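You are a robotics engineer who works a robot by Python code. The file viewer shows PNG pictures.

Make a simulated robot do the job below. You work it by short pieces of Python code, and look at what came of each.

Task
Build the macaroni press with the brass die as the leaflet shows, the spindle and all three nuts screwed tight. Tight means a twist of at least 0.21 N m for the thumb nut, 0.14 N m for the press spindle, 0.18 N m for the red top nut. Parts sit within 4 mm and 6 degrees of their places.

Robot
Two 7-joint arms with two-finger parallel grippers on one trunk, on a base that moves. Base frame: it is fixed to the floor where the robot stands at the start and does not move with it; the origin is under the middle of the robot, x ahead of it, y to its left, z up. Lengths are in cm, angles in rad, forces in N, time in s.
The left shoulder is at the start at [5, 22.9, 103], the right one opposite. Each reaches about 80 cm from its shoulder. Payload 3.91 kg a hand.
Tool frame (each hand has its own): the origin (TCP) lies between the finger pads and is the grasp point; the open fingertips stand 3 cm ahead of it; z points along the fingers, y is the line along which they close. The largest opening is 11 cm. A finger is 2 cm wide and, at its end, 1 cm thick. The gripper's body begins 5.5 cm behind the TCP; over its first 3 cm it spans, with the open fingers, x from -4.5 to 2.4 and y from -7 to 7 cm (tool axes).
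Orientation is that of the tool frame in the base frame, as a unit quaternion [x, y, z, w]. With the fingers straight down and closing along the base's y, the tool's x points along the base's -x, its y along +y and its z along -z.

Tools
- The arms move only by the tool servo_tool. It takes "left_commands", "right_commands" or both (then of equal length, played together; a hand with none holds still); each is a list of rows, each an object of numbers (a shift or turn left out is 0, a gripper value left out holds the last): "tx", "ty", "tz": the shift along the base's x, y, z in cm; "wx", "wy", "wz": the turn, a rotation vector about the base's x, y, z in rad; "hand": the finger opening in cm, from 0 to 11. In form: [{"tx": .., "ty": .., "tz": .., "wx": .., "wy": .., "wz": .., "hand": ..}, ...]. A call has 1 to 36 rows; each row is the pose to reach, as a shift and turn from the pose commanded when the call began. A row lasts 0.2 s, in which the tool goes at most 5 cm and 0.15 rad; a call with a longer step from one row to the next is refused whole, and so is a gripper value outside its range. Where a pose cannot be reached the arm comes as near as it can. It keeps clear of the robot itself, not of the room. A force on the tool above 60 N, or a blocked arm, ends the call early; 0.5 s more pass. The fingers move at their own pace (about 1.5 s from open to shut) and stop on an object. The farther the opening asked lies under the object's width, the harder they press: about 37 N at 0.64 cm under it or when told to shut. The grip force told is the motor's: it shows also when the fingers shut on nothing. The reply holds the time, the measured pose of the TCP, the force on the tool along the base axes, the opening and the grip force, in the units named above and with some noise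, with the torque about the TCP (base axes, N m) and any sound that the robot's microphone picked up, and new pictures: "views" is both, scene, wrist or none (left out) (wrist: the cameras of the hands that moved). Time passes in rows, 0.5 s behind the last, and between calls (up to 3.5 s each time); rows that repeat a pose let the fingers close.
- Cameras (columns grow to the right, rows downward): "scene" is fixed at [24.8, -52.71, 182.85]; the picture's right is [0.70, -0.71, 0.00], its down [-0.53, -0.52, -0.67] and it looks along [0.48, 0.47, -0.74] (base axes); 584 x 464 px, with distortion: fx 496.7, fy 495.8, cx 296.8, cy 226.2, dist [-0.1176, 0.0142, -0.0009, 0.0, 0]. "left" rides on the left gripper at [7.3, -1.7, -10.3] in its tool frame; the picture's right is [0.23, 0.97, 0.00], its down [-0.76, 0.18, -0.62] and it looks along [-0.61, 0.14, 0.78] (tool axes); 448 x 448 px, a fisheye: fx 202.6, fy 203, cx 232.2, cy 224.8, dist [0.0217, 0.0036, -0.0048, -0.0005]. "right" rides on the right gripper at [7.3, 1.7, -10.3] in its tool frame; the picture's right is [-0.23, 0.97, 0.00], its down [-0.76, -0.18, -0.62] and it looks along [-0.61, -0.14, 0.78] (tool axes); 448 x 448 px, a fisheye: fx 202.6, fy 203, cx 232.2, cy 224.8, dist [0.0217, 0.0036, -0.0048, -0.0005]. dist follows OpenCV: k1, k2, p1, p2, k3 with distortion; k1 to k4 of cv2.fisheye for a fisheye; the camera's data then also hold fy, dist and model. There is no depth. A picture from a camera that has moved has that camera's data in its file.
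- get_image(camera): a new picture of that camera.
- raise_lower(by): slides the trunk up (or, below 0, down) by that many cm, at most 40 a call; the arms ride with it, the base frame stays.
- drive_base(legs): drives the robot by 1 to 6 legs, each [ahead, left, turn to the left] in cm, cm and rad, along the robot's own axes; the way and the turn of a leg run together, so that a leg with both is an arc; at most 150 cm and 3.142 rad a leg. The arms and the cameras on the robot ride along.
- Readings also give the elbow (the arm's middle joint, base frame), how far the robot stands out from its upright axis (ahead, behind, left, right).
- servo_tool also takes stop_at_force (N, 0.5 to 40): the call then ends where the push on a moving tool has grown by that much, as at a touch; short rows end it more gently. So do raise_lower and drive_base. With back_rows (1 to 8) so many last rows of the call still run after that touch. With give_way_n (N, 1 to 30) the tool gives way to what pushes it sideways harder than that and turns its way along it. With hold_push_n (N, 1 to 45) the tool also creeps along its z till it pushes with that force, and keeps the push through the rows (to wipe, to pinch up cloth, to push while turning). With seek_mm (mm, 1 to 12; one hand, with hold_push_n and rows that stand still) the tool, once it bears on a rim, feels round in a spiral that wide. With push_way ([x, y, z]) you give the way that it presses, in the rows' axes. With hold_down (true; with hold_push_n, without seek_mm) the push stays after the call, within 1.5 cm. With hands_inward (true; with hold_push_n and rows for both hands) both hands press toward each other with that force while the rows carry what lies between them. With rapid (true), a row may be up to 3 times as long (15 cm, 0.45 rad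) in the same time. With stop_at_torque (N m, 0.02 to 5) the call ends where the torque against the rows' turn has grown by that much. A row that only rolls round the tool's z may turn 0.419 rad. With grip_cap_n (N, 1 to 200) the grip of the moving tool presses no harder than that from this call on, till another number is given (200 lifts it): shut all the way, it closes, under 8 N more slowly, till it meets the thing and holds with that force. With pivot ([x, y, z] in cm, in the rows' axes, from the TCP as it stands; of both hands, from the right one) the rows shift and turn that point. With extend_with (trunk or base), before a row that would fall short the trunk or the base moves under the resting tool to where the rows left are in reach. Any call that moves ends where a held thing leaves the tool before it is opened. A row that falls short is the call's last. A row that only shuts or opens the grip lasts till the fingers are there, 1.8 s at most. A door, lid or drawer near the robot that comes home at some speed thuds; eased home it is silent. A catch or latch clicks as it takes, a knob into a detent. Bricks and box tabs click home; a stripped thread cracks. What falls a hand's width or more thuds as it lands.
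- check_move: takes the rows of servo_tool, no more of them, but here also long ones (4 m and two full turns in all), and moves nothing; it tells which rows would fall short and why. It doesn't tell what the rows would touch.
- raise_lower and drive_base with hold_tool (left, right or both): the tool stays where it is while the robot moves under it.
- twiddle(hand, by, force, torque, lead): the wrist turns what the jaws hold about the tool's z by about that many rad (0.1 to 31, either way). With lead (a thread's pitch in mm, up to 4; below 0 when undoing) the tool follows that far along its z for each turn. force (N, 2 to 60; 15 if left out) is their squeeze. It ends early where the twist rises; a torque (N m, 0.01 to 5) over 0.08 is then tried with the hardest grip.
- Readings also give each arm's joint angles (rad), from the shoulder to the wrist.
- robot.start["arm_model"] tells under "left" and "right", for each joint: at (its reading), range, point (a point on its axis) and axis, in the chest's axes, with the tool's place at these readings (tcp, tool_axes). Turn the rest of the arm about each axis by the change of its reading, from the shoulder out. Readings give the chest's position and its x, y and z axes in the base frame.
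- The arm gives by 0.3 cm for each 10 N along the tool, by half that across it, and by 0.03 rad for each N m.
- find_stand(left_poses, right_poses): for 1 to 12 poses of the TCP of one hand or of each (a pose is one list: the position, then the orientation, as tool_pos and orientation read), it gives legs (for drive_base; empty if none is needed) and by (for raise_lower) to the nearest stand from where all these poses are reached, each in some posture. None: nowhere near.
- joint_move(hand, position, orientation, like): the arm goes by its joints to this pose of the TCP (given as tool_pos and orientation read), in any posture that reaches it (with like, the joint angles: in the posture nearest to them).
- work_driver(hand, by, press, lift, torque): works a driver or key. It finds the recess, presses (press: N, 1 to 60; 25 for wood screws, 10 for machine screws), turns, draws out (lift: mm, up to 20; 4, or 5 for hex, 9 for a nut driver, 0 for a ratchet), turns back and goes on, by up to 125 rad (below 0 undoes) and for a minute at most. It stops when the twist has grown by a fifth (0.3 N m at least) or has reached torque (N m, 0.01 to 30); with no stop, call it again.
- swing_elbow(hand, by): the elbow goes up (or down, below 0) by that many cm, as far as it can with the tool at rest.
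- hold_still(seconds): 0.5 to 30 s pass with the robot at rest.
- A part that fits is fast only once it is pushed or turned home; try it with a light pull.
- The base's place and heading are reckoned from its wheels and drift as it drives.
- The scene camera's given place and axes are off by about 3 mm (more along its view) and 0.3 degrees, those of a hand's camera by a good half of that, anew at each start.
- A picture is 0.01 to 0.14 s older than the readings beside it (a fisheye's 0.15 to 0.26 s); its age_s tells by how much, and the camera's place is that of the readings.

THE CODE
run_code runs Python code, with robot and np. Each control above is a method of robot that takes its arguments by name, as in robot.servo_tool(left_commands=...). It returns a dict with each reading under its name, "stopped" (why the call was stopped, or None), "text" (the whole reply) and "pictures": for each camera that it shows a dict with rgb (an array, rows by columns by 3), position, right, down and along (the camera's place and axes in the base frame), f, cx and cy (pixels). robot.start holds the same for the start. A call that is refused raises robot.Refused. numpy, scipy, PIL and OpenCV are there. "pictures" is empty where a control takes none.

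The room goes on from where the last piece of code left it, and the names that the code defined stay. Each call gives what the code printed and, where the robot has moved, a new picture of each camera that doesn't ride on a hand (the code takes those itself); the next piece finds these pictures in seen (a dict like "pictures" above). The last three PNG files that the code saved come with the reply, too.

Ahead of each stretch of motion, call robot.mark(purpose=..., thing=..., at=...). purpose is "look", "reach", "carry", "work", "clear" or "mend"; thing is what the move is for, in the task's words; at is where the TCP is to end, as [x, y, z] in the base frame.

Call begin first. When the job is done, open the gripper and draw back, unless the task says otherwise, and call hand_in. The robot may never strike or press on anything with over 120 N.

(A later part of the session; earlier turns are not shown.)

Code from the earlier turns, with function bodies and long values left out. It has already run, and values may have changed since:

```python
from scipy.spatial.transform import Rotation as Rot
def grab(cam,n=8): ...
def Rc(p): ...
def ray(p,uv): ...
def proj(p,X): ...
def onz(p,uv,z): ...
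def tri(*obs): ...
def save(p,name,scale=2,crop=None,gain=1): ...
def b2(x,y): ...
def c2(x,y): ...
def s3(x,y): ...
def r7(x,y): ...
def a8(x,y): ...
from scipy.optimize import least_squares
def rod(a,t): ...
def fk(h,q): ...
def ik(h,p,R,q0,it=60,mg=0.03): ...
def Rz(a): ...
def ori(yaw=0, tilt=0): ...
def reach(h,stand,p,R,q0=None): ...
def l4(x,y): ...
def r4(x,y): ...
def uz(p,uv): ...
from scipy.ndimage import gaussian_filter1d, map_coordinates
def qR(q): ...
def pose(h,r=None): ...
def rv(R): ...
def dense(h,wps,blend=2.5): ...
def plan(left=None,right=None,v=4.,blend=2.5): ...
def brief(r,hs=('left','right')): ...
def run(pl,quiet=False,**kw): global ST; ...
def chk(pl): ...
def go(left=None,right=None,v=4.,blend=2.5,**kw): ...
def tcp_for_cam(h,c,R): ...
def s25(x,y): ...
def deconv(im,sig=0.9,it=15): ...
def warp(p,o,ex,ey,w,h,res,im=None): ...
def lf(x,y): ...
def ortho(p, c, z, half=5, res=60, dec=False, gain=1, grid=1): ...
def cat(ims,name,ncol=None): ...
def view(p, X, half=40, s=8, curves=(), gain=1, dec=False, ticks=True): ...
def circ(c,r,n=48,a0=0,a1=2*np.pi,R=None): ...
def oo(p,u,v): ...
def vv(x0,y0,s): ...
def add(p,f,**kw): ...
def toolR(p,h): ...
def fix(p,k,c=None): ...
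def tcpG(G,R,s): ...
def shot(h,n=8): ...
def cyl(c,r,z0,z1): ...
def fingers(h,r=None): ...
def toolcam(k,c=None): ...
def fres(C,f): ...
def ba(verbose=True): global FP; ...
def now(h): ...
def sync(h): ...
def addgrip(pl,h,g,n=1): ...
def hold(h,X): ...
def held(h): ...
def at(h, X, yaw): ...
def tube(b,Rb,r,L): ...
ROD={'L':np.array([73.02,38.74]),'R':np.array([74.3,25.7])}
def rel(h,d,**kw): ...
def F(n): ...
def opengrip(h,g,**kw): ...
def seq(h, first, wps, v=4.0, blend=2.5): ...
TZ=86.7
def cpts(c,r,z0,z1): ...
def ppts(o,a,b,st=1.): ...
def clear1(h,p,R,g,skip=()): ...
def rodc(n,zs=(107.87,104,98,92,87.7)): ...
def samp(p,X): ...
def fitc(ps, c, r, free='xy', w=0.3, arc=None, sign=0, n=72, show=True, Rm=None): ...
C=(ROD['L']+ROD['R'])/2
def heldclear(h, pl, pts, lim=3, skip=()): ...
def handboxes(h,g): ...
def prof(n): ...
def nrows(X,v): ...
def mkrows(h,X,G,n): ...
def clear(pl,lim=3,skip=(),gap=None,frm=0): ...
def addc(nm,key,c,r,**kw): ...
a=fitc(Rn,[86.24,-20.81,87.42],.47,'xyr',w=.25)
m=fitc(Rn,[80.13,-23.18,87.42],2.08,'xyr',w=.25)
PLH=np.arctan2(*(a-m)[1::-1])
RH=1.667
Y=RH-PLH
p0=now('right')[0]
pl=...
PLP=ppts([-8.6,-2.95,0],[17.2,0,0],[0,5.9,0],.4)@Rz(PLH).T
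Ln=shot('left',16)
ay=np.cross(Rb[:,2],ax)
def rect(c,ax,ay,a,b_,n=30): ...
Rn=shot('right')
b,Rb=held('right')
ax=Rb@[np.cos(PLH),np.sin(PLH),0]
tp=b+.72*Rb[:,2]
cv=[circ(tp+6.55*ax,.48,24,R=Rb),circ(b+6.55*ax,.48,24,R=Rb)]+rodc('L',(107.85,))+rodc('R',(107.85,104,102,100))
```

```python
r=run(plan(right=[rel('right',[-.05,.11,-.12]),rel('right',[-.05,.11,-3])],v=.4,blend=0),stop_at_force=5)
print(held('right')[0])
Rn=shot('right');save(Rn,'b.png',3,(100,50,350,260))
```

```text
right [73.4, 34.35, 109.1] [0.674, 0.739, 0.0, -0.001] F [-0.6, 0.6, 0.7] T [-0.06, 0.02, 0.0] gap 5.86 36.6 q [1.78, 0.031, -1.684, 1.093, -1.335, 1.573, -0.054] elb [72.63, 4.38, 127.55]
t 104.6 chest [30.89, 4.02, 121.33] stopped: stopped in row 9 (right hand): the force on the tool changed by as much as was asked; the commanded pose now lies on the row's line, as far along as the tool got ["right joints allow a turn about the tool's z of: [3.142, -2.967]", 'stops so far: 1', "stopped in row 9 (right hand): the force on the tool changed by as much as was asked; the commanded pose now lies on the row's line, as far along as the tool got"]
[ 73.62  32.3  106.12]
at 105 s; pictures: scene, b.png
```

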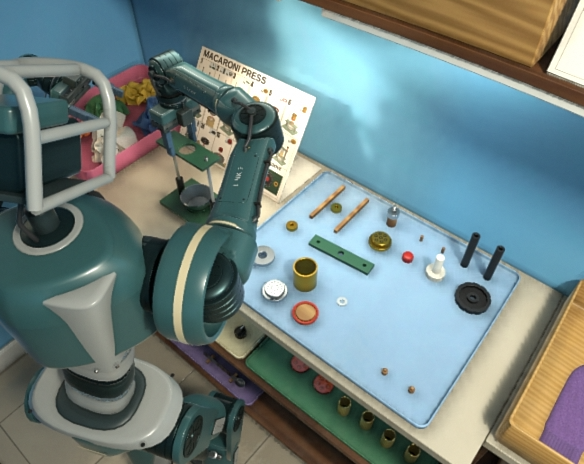

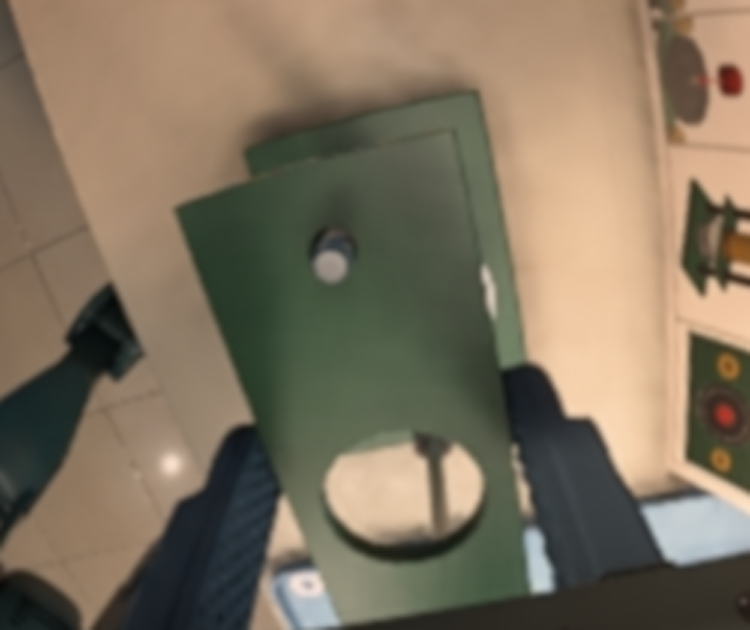

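```python
Rn=shot('right',16);Ln=shot('left',16)
b,Rb=held('right');ax=Rb@[np.cos(PLH),np.sin(PLH),0];ay=np.cross(Rb[:,2],ax);tp=b+.72*Rb[:,2];print('holes',b+6.55*ax,b-6.55*ax)
cv=[circ(tp+6.55*ax,.48,24,R=Rb),circ(tp,2.06,R=Rb),rect(tp,ax,ay,8.4,2.95,60)]+rodc('L',(107.85,))+rodc('R',(107.85,104,100))
cat([view(Rn,(211,133),16,22,cv,gain=1.5),view(Rn,(238,213),(32,28),12,cv,gain=1.)],'a.png')
view(Ln,(222,130),(42,22),18,cv,gain=1.3,dec=True).rotate(180).save('b.png')
h_=fitc(Rn,tp+6.55*ax,.48,'xyr',w=.15,arc=[(-100,100)]);t_=fitc(Rn,[*ROD['L'],107.85],.33,'xyr',w=.15,sign=-1)
```

```text
holes [ 73.    38.82 106.13] [ 74.23  25.78 106.11]
view origin 195 117 scale 22
view origin 206 185 scale 12
view origin 180 108 scale 18
circle [72.996, 38.732, 106.852, 0.5] n 40 mad 0.02
circle [73.038, 38.696, 107.85, 0.303] n 72 mad 0.01
at 105 s; pictures: a.png, b.png
```

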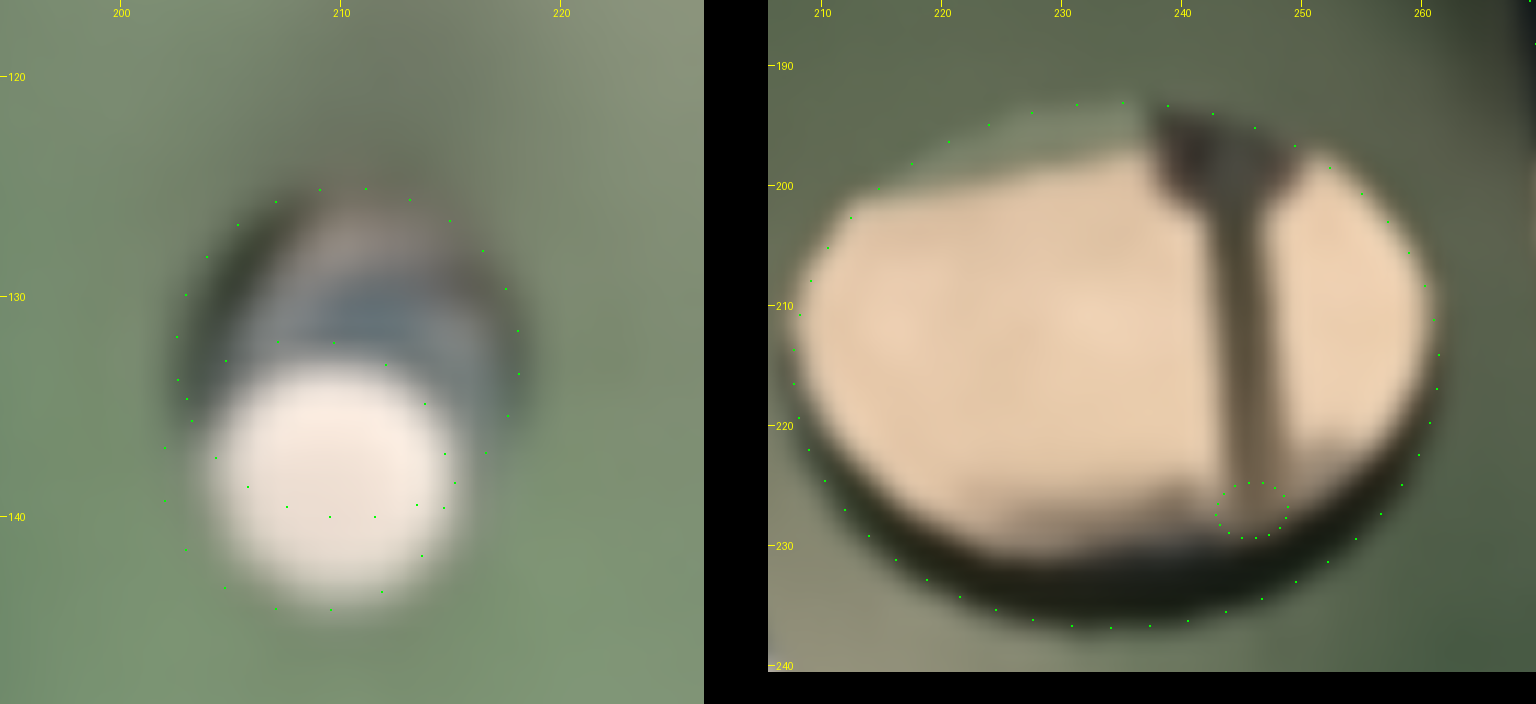

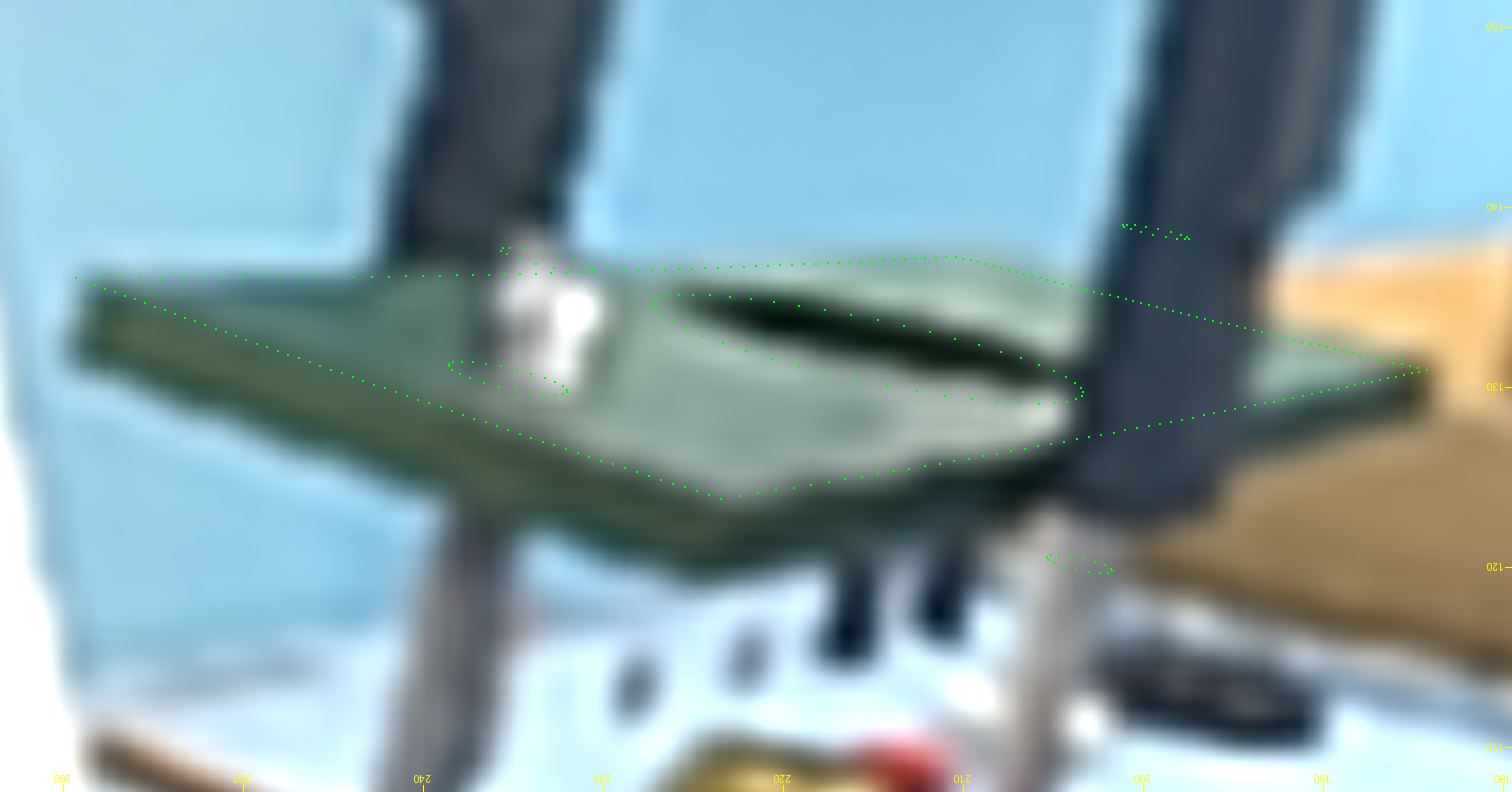

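```python
pl=plan(right=[rel('right',[.03,-.1,.03]),rel('right',[.03,-.1,-13.4])],v=.6,blend=0)
pl['right_commands'].insert(0,dict(tx=.03,ty=-.1,tz=.03))
clear(pl,2,gap=5.9)
r=run(pl,stop_at_force=5)
print(held('right')[0])
Rn=shot('right');Ln=shot('left');save(Rn,'b.png',2);view(Ln,(225,100),(85,95),6,gain=1.5).rotate(180).save('a.png')
```

```text
right clearances {'rodL': (0.1, 'brk', 26), 'pan': (1.6, 'tip+', 26)}
right [73.47, 34.13, 108.24] [0.674, 0.739, -0.002, 0.002] F [-0.2, 0.6, -2.1] T [0.02, 0.02, -0.02] gap 5.86 36.9 q [1.77, 0.031, -1.693, 1.1, -1.344, 1.566, -0.051] elb [72.97, 4.08, 127.07]
t 106.3 chest [30.92, 4.04, 121.33] stopped: stopped in row 6 (right hand): the force on the tool changed by as much as was asked; the commanded pose now lies on the row's line, as far along as the tool got ["right joints allow a turn about the tool's z of: [3.142, -2.967]", 'stops so far: 1', "stopped in row 6 (right hand): the force on the tool changed by as much as was asked; the commanded pose now lies on the row's line, as far along as the tool got"]
[ 73.51  32.13 105.43]
view origin 140 5 scale 6
at 106 s; pictures: scene, b.png, a.png
```

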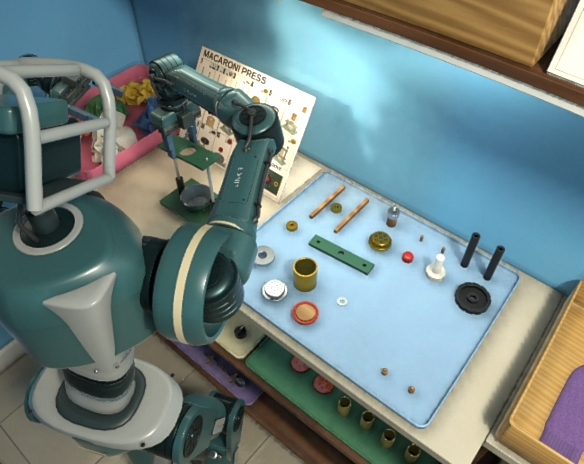

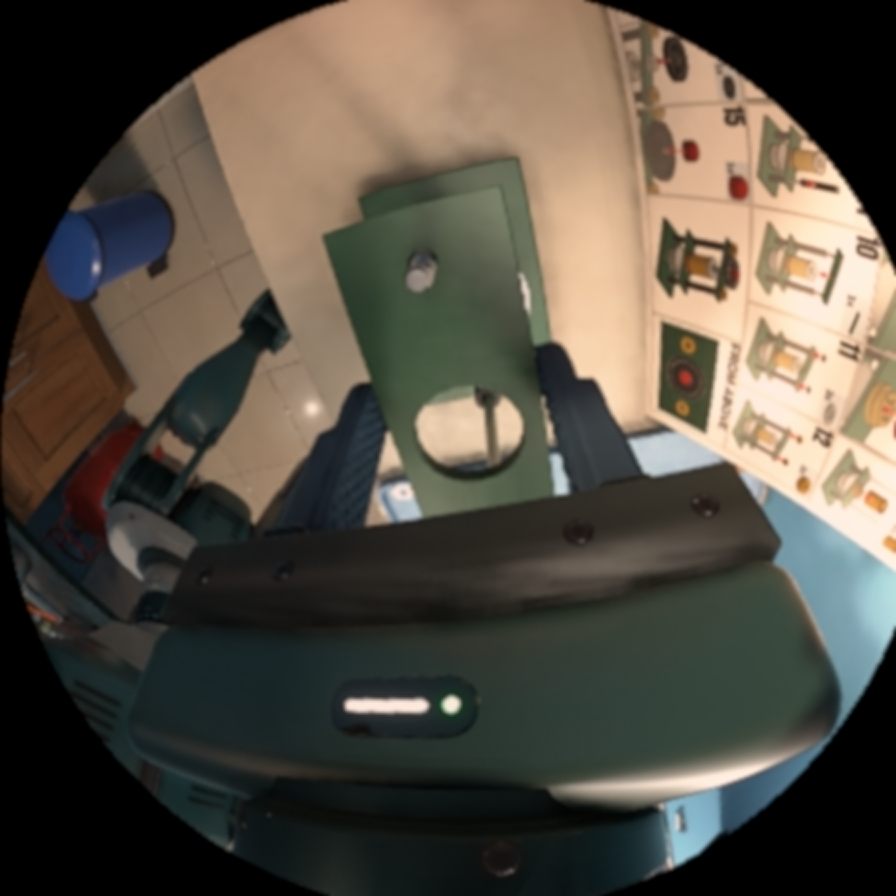

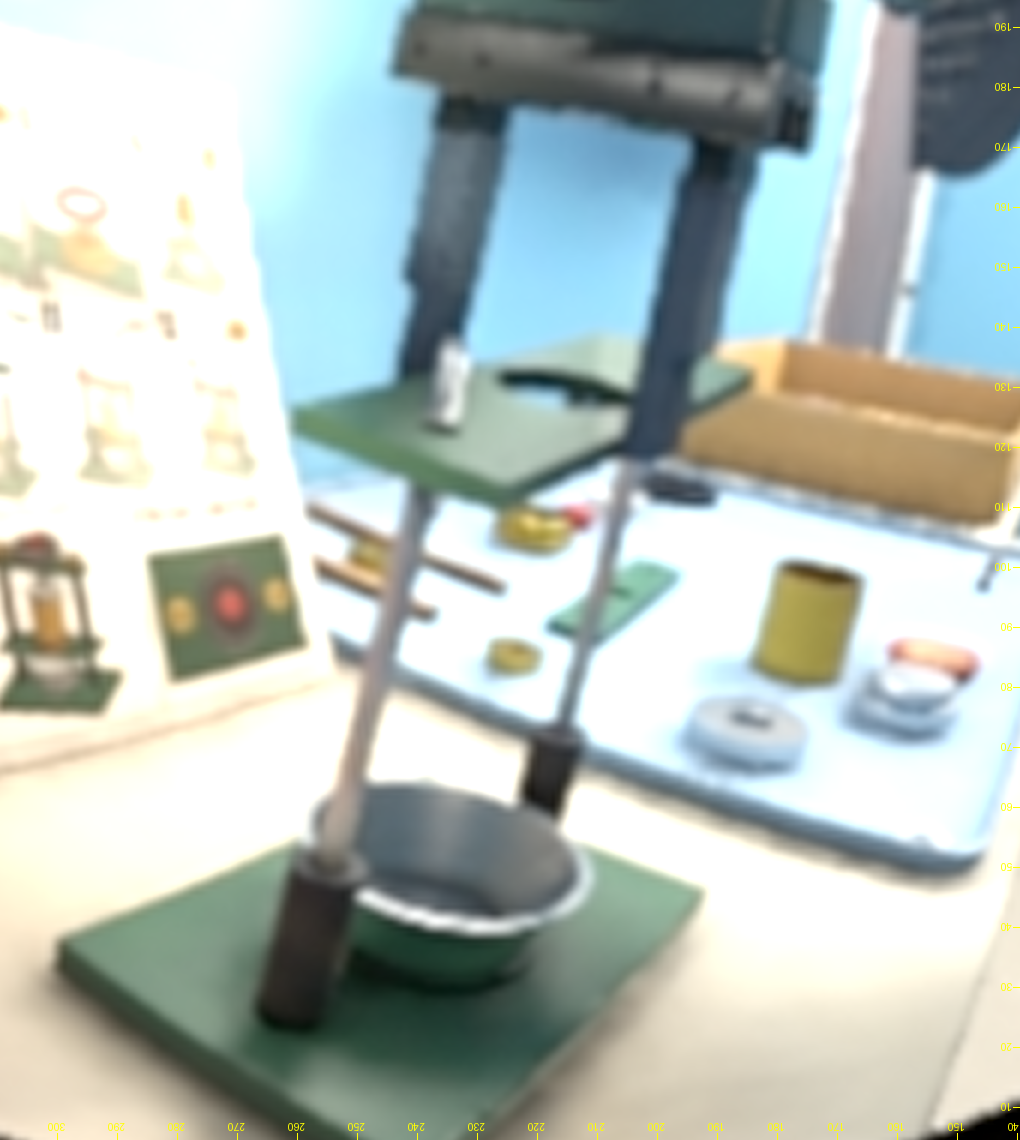

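```python
def fitmodel(ps,curves,x0,free,w=2.5,its=4,prior=None):
    # curves(x) -> list of (points Nx3, picture indices, sign); edges are sought along the normal in the picture, w pixels each way
    x=np.array(x0,float);free=list(free)
    for it in range(its):
        M=[]
        for ci,(P,pi,sg) in enumerate(curves(x)):
            for i in pi:
                p=ps[i];uv=proj(p,P);t=np.gradient(uv,axis=0);t/=np.linalg.norm(t,axis=1,keepdims=True)+1e-9;nrm=np.c_[t[:,1],-t[:,0]]
                ww=w*(1 if it<2 else .6)+.6;s=np.linspace(-ww,ww,41);Q=uv[:,None]+nrm[:,None]*s[None,:,None]
                I=np.stack([map_coordinates(p['rgb'][...,c]**.7,[Q[...,1],Q[...,0]],order=3,prefilter=True) for c in range(3)],-1)
                g=np.gradient(gaussian_filter1d(I,1.5,axis=1),axis=1);g=np.linalg.norm(g,axis=2) if sg==0 else sg*g.sum(2)
                k=g.argmax(1);ok=(k>1)&(k<39)&(g.max(1)/(s[1]-s[0])>.35)
                M.append((ci,i,ok,Q[np.arange(len(k)),k],nrm))
        def res(y,split=False):
            xx=x.copy();xx[free]=y;cs=curves(xx);o=[((proj(ps[i],cs[ci][0])-q)*nrm).sum(1)[ok] for ci,i,ok,q,nrm in M]
            if split: return o
            if prior is not None: o.append(((xx-np.array(x0))/prior*.3)[free])
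            return np.concatenate(o)
        s_=least_squares(res,x[free],loss='cauchy',f_scale=.3,x_scale='jac');x[free]=s_.x
    print('fit',[(len(o),round(float(np.median(o)),2),round(float(np.median(np.abs(o))),2)) if len(o) else None for o in res(x[free],True)])
    return x
def line(a,b,n=25): return np.linspace(np.array(a,float),np.array(b,float),n)
def plate_c(x):
    R=Rz(x[3])@Rot.from_rotvec([x[5],x[4],0]).as_matrix();c=x[:3];w=x[6];L=x[7];T=lambda P:c+np.asarray(P)@R.T
    return [(T(line([8,w,0],[-2.5,w,0],40)),[0],0),(T(line([8,-w,0],[-2.5,-w,0],40)),[0],0),(T(line([L,-2.7,0],[L,2.7,0])),[0],0),(T(circ([0,0,0],x[8],60)),[0],0),(T(circ([6.55,0,0],.48,16,-1.5,1.5)),[0],0)]
Rn=shot('right',24);Ln=shot('left',24)
b,Rb=held('right');ax=Rb@[np.cos(PLH),np.sin(PLH),0];hd=np.arctan2(ax[1],ax[0])
# the same fit in the picture taken at the grasp, where the plate lay flat
x18=fitmodel([F('R18')],plate_c,[80.17,-23.3,87.42,.376,0,0,2.95,8.4,2.06],[0,1,3,6,7,8]);print(np.round(x18,3).tolist())
xp=fitmodel([Rn],plate_c,[*(b+[0,0,.87]),hd,.08,0,*x18[6:]],[0,1,2,3,4,5],w=3);print(np.round(xp,3).tolist(),hd)
cv=[c[0] for c in plate_c(xp)]
Rp=Rz(xp[3])@Rot.from_rotvec([xp[5],xp[4],0]).as_matrix()
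view(Rn,(220,175),(70,88),7,cv+rodc('R',(104,102,100,98)),gain=1.3).save('a.png')
view(Ln,(222,126),(42,22),18,[rect(xp[:3],Rp[:,0],Rp[:,1],xp[7],xp[6],60)],gain=1.3,dec=True).rotate(180).save('b.png')
```

```text
fit [(40, 0.0, 0.1), (40, -0.06, 0.37), (25, 0.0, 0.1), (60, -0.0, 0.2), (16, -0.26, 0.26)]
[80.178, -23.292, 87.42, 0.375, 0.0, 0.0, 2.919, 8.438, 2.055]
fit [(40, -0.01, 0.14), (40, 0.11, 0.34), (25, 0.01, 0.12), (60, -0.01, 0.25), (16, -1.43, 1.43)]
[73.496, 32.148, 106.257, 1.666, 0.128, 0.035, 2.919, 8.438, 2.055] 1.6649189427780395
view origin 150 87 scale 7
view origin 180 104 scale 18
at 106 s; pictures: a.png, b.png
```

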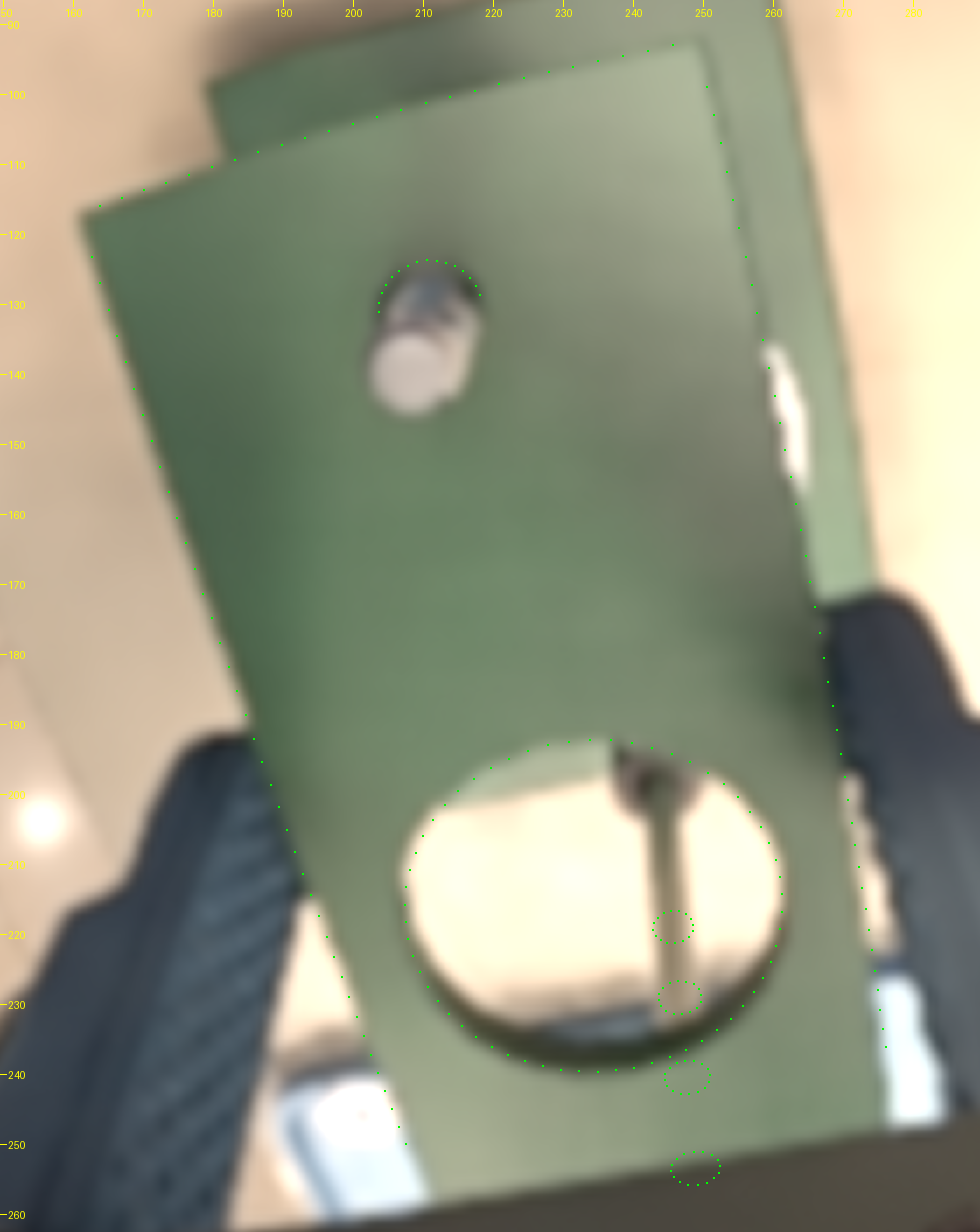

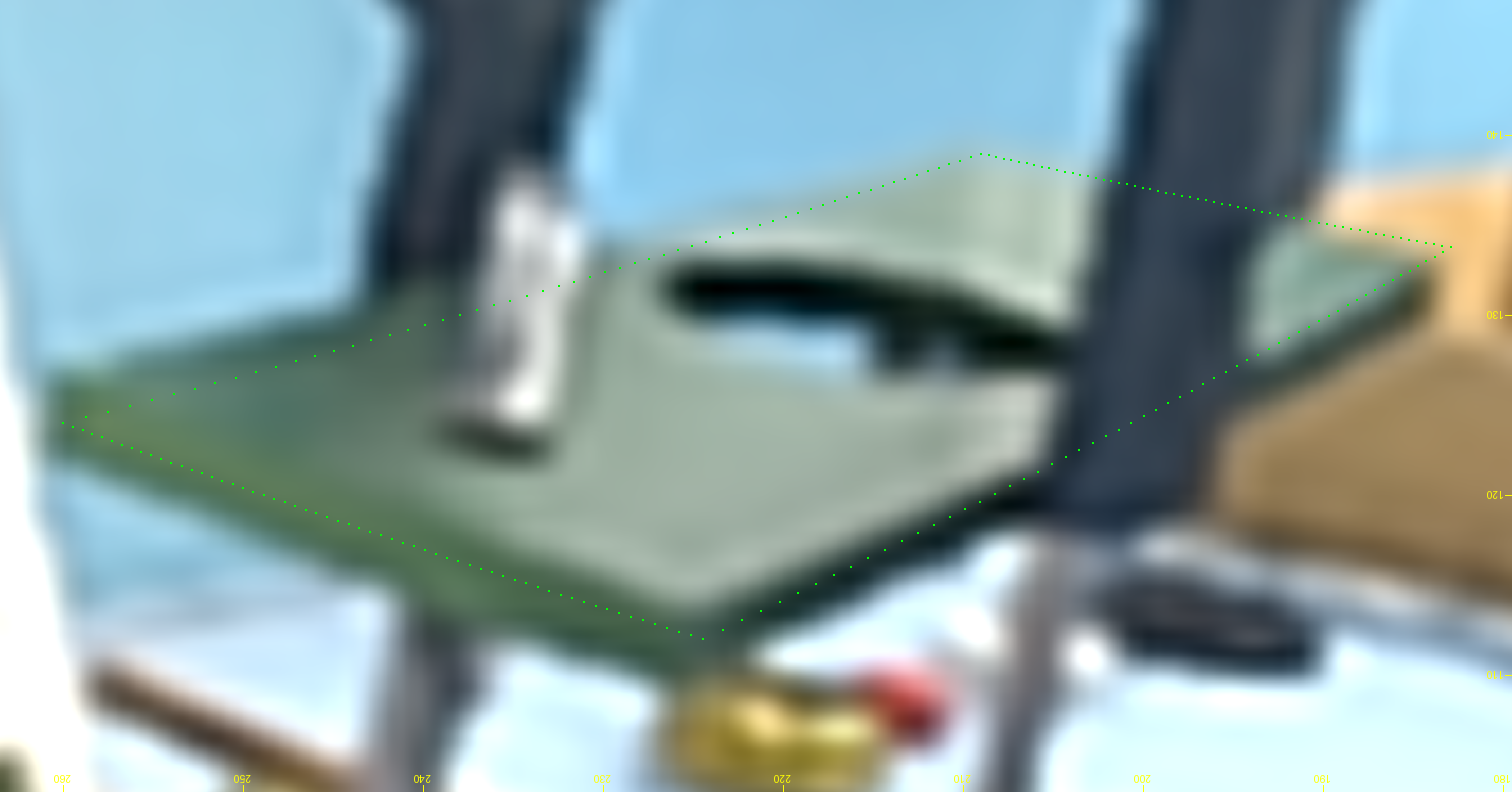

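```python
def plate_c2(x):
    cs=plate_c(x);return [cs[0],(cs[1][0][:22],[0],0),cs[2],cs[3]]
x18=fitmodel([F('R18')],plate_c2,[80.17,-23.3,87.42,.376,0,0,2.95,8.4,2.06],[0,1,3,6,7,8]);print(np.round(x18,3).tolist())
xp=fitmodel([Rn],plate_c2,[73.5,32.15,106.3,1.666,.1,0,*x18[6:]],[0,1,2,3,4],w=2);print(np.round(xp,3).tolist())
def sil(p,c,r,z0,z1,n=15):
    v=np.array(c[:2])-p['position'][:2];d=np.linalg.norm(v);v/=d;t=np.array([-v[1],v[0]]);o=[]
    for s in(1,-1):
        q=np.array(c[:2])+s*t*r*np.sqrt(1-(r/d)**2)-v*r*r/d;o.append(line([*q,z0],[*q,z1],n))
    return o
xr=fitmodel([Rn],lambda x:[(s,[0],0) for s in sil(Rn,x[:2],x[2],95.5,99.5)],[74.2,25.65,.37],[0,2],w=1.5);print('rodR',np.round(xr,3).tolist())
t_=fitc(Rn,[72.97,38.7,107.85],.31,'xyr',w=.12,sign=-1)
ax=np.array([np.cos(xp[3]),np.sin(xp[3])]);print('holes',xp[:2]+6.55*ax*np.cos(xp[4]),xp[:2]-6.55*ax*np.cos(xp[4]))
Sn=fix(grab('scene',16),'S');Rp=Rz(xp[3])@Rot.from_rotvec([0,xp[4],0]).as_matrix()
cat([view(Sn,[*C,106],(35,28),14,gain=1.2,dec=True)],'a.png')
view(Ln,(222,126),(42,22),18,[rect(xp[:3],Rp[:,0],Rp[:,1],xp[7],xp[6],60)],gain=1.3,dec=True).rotate(180).save('b.png')
```

```text
fit [(40, 0.0, 0.1), (22, -0.0, 0.21), (25, 0.01, 0.1), (60, 0.0, 0.11)]
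[80.189, -23.291, 87.42, 0.375, 0.0, 0.0, 2.922, 8.426, 2.055]
fit [(40, -0.01, 0.1), (22, 0.06, 0.26), (25, -0.02, 0.2), (60, -0.01, 0.35)]
[73.493, 32.169, 106.304, 1.671, 0.128, 0.0, 2.922, 8.426, 2.055]
fit [(15, -0.0, 0.08), (15, -0.01, 0.07)]
rodR [74.164, 25.65, 0.308]
circle [72.945, 38.638, 107.85, 0.308] n 70 mad 0.01
holes [72.84 38.63] [74.14 25.71]
view origin 153 123 scale 14
view origin 180 104 scale 18
at 106 s; pictures: a.png, b.png
```

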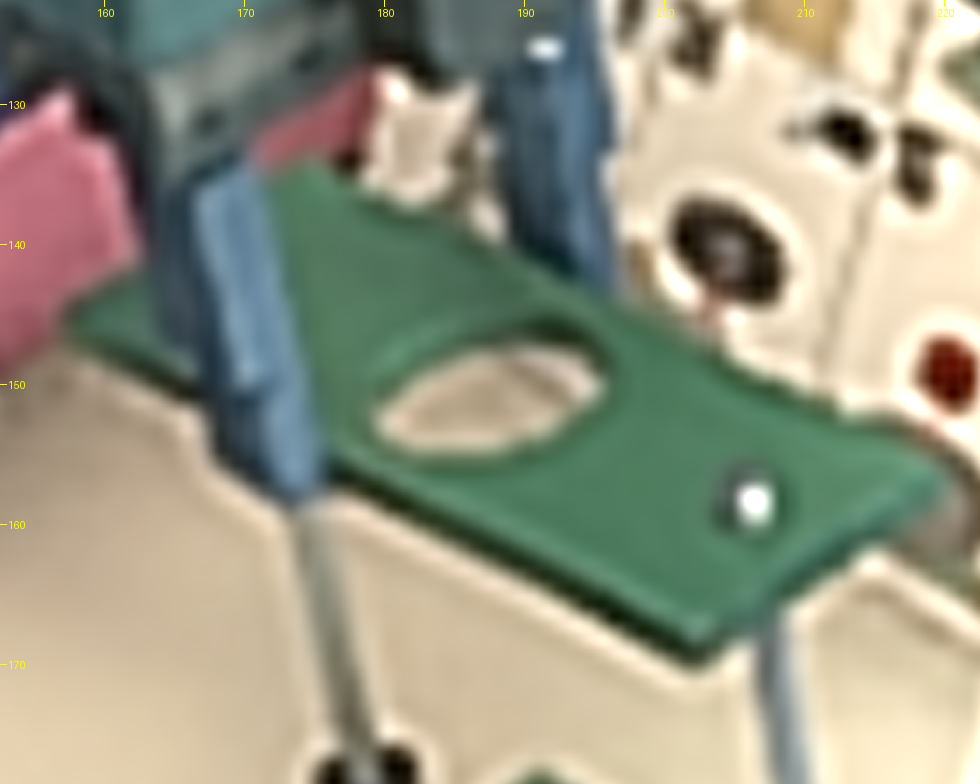

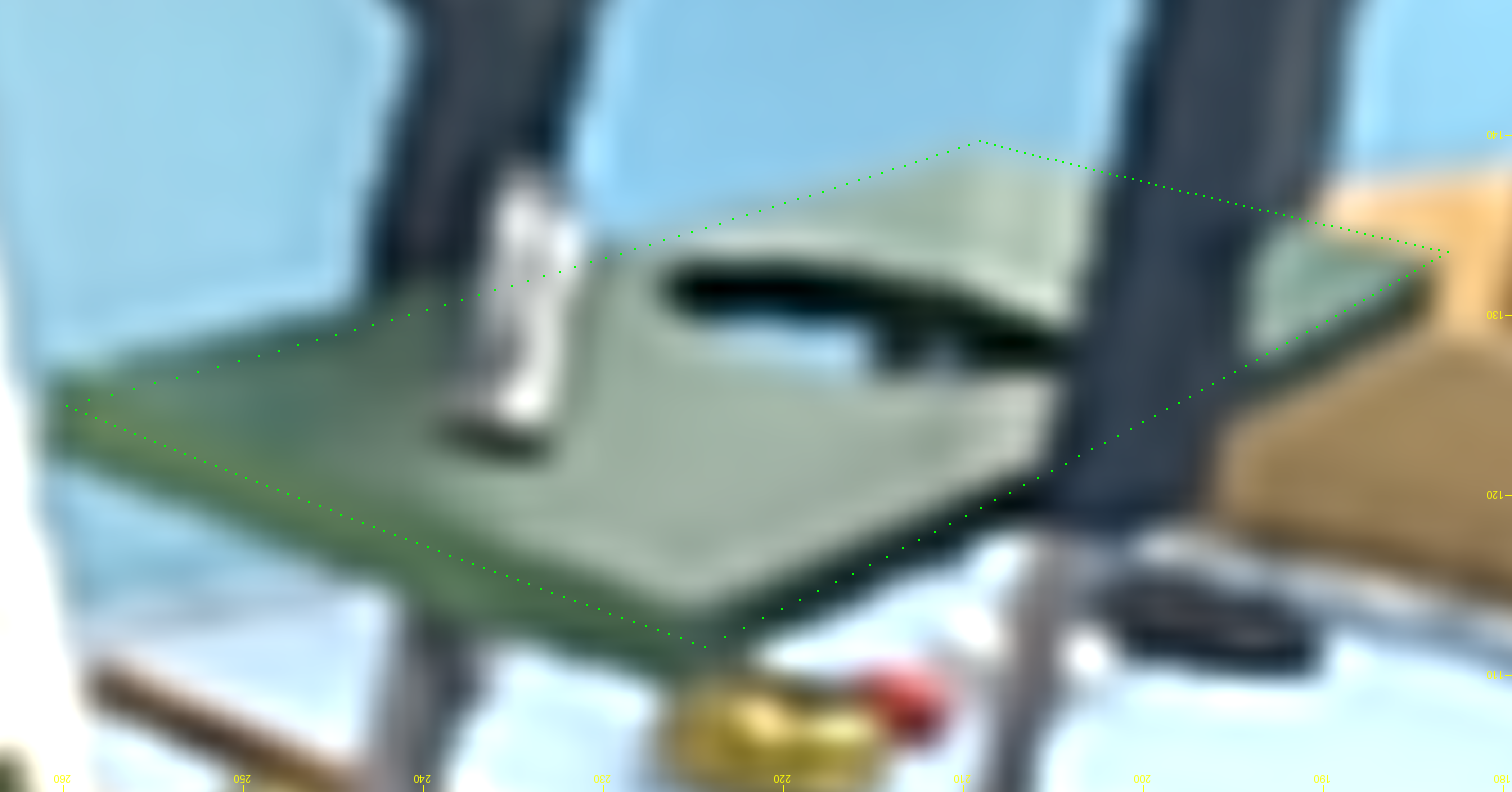

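```python
robot.mark(purpose='mend',thing='die plate',at=[73.5,33.8,107.8])
ay=np.array([-np.sin(1.666),np.cos(1.666),0]);HL=np.array([72.9,38.65,105.3]);pt=now('right')[0]
rows=[dict(tx=.05,ty=-.04,tz=0.)]
for a in np.linspace(0,-.095,7)[1:]:
    d=Rot.from_rotvec(ay*a).apply(pt-HL)+HL-pt+[.05,-.04,0];w=ay*a
    rows.append(dict(tx=d[0],ty=d[1],tz=d[2],wx=w[0],wy=w[1],wz=w[2]))
rows=[{k:float(v) for k,v in r_.items()} for r_ in rows];print(rows[-1])
r=run({'right_commands':rows},stop_at_force=3.5)
Rn=shot('right',12);Ln=shot('left',12)
def plate_c3(x,ps):
    R=Rz(x[3])@Rot.from_rotvec([x[5],x[4],0]).as_matrix();c=x[:3];w=x[6];L=x[7];T=lambda P:c+np.asarray(P)@R.T
    return plate_c2(x)
view(Ln,(222,122),(42,22),18,[rect(np.array([73.5,32.15,105.6]),np.array([np.cos(1.666),np.sin(1.666),0]),ay,8.43,2.92,60)],gain=1.3,dec=True).rotate(180).save('b.png')
```

```text
{'tx': 0.07561705408471937, 'ty': -0.30826288297818477, 'tz': -0.45876152802797776, 'wx': 0.09456979746317563, 'wy': 0.00903069254121416, 'wz': -0.0}
right [73.44, 33.88, 107.83] [0.672, 0.739, 0.029, -0.035] F [-0.4, 0.7, -2.4] T [0.06, 0.03, 0.0] gap 5.86 37.1 q [1.754, 0.113, -1.672, 1.213, -1.365, 1.47, -0.017] elb [74.12, 1.99, 126.48]
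t 108.0 chest [30.91, 4.02, 121.33] stopped: None ["right joints allow a turn about the tool's z of: [3.316, -2.967]", 'stops so far: 1']
view origin 180 100 scale 18
at 108 s; pictures: scene, b.png
```

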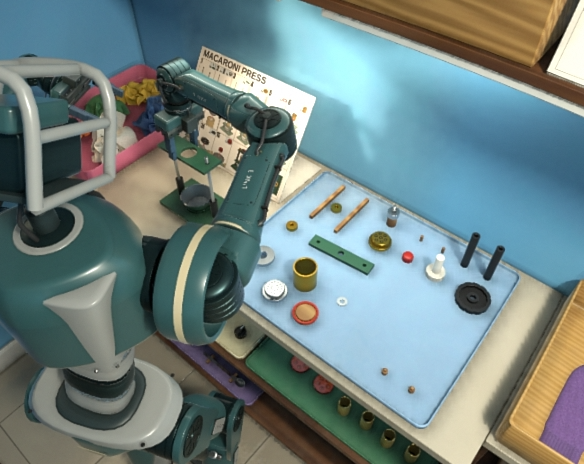

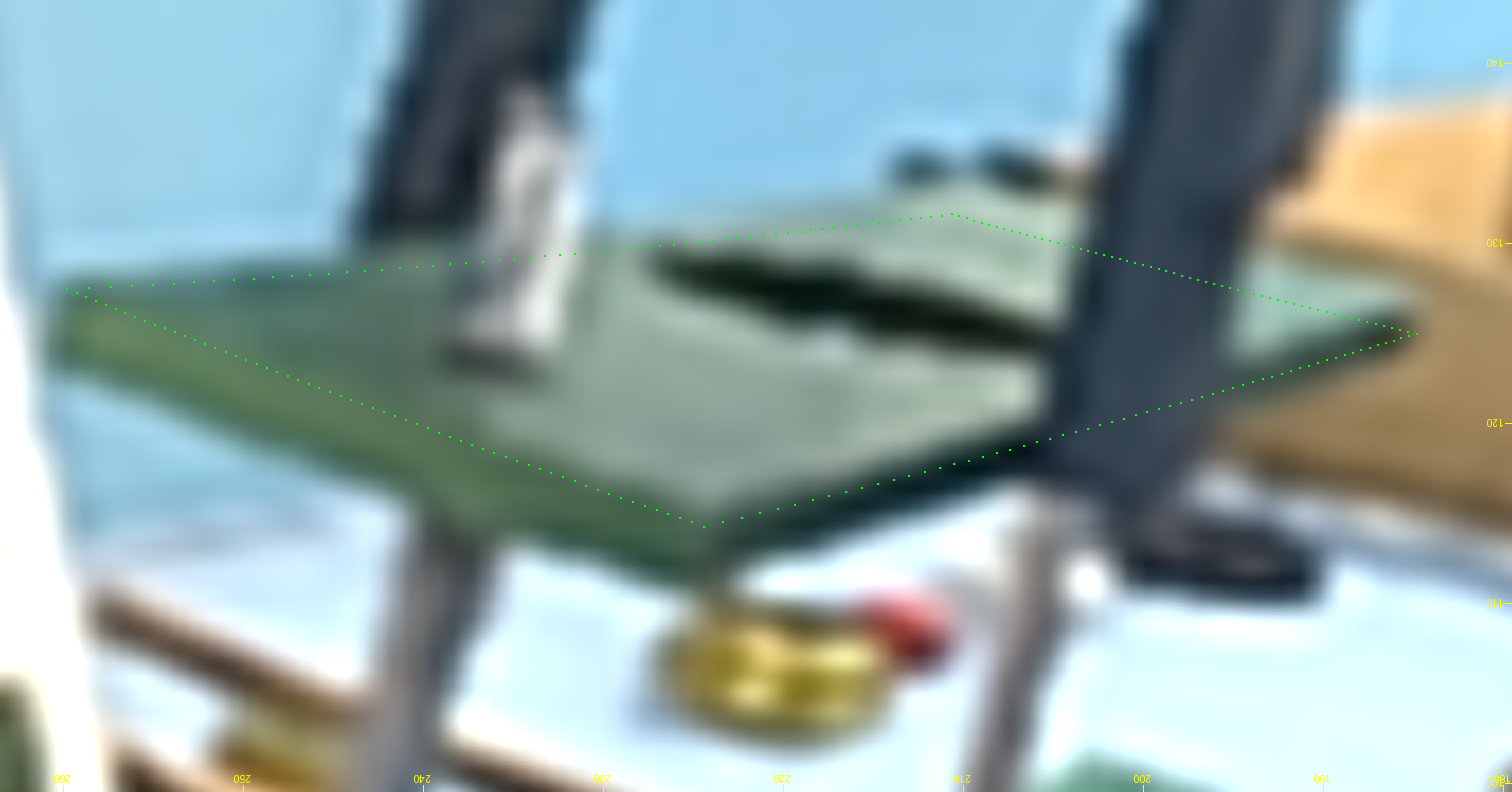

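```python
robot.mark(purpose='carry',thing='die plate',at=[73.5,33.8,96.0])
pl=plan(right=[rel('right',[0,0,-10.4])],v=.6,blend=0)
clear(pl,2,gap=5.9)
r=run(pl,stop_at_force=4)
Rn=shot('right',8);Ln=shot('left',12);print(Rn['name'],Ln['name'])
p,R=now('right');print('rod tip in tool',R.T@(np.r_[ROD['L'],107.85]-p))
save(Rn,'b.png',2);view(Ln,(235,105),(65,75),8,gain=1.5,dec=True).rotate(180).save('a.png')
```

```text
right clearances {'rodL': (0.1, 'cam', 20)}
right [73.36, 33.89, 97.49] [0.672, 0.739, 0.029, -0.036] F [-0.4, 2.2, -1.7] T [0.08, 0.03, 0.0] gap 5.86 37.2 q [1.588, 0.108, -1.763, 1.22, -1.482, 1.306, -0.005] elb [74.41, 2.42, 121.38]
t 112.8 chest [30.9, 4.06, 121.33] stopped: None ["right joints allow a turn about the tool's z of: [2.967, -2.967]", 'stops so far: 1']
R26 L17
rod tip in tool [ 5.94 -0.   -9.69]
view origin 170 30 scale 8
at 113 s; pictures: scene, b.png, a.png
```

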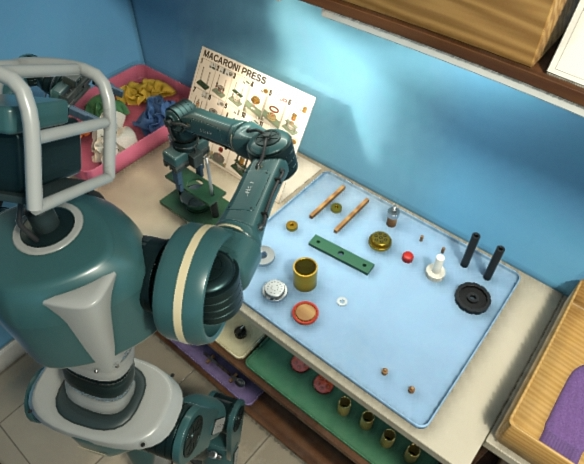

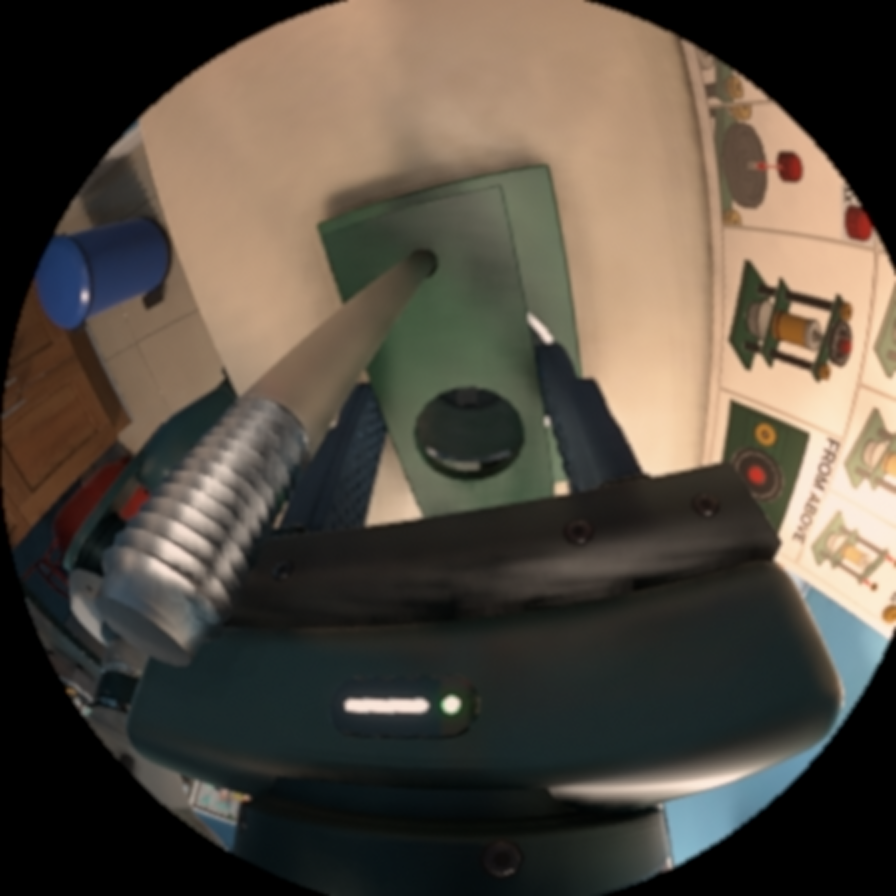

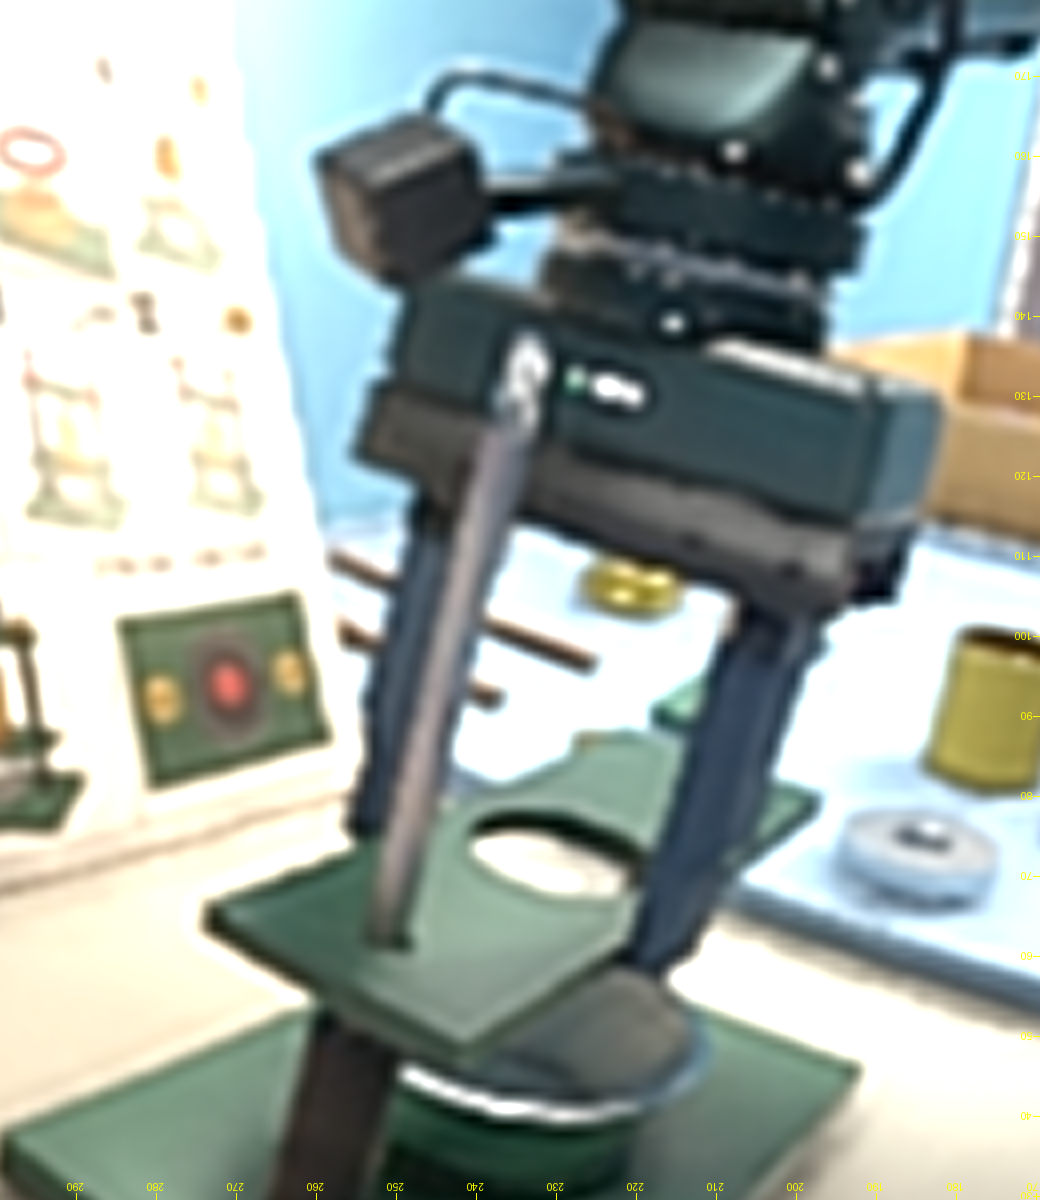

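```python
Rth=Rn
r=run(plan(right=[rel('right',[0,.03,-1.9])],v=.35,blend=0),stop_at_force=5)
print(now('right')[0])
Ln=shot('left',12);view(Ln,(235,105),(65,75),8,gain=1.5,dec=True).rotate(180).save('a.png')
c=np.r_[ROD['L'],107.];v=c-Rth['position'];v[2]=0;v/=np.linalg.norm(v);rt=np.cross(v,[0,0,1])
W=warp(Rth,c-v*.3-rt*1+[0,0,1.2],rt,[0,0,-1],2,2.8,300);save(W,'b.png',1,gain=1.3)
```

```text
right [73.48, 33.85, 96.13] [0.673, 0.738, 0.03, -0.036] F [0.7, 0.0, 0.3] T [0.15, 0.01, 0.01] gap 5.86 36.6 q [1.566, 0.103, -1.775, 1.208, -1.497, 1.285, -0.009] elb [74.15, 2.66, 120.94]
t 114.8 chest [30.89, 4.02, 121.33] stopped: stopped in row 8 (right hand): the force on the tool changed by as much as was asked; the commanded pose now lies on the row's line, as far along as the tool got ["right joints allow a turn about the tool's z of: [2.967, -2.967]", 'stops so far: 1', "stopped in row 8 (right hand): the force on the tool changed by as much as was asked; the commanded pose now lies on the row's line, as far along as the tool got"]
[73.46 33.75 96.24]
view origin 170 30 scale 8
at 115 s; pictures: scene, a.png, b.png
```

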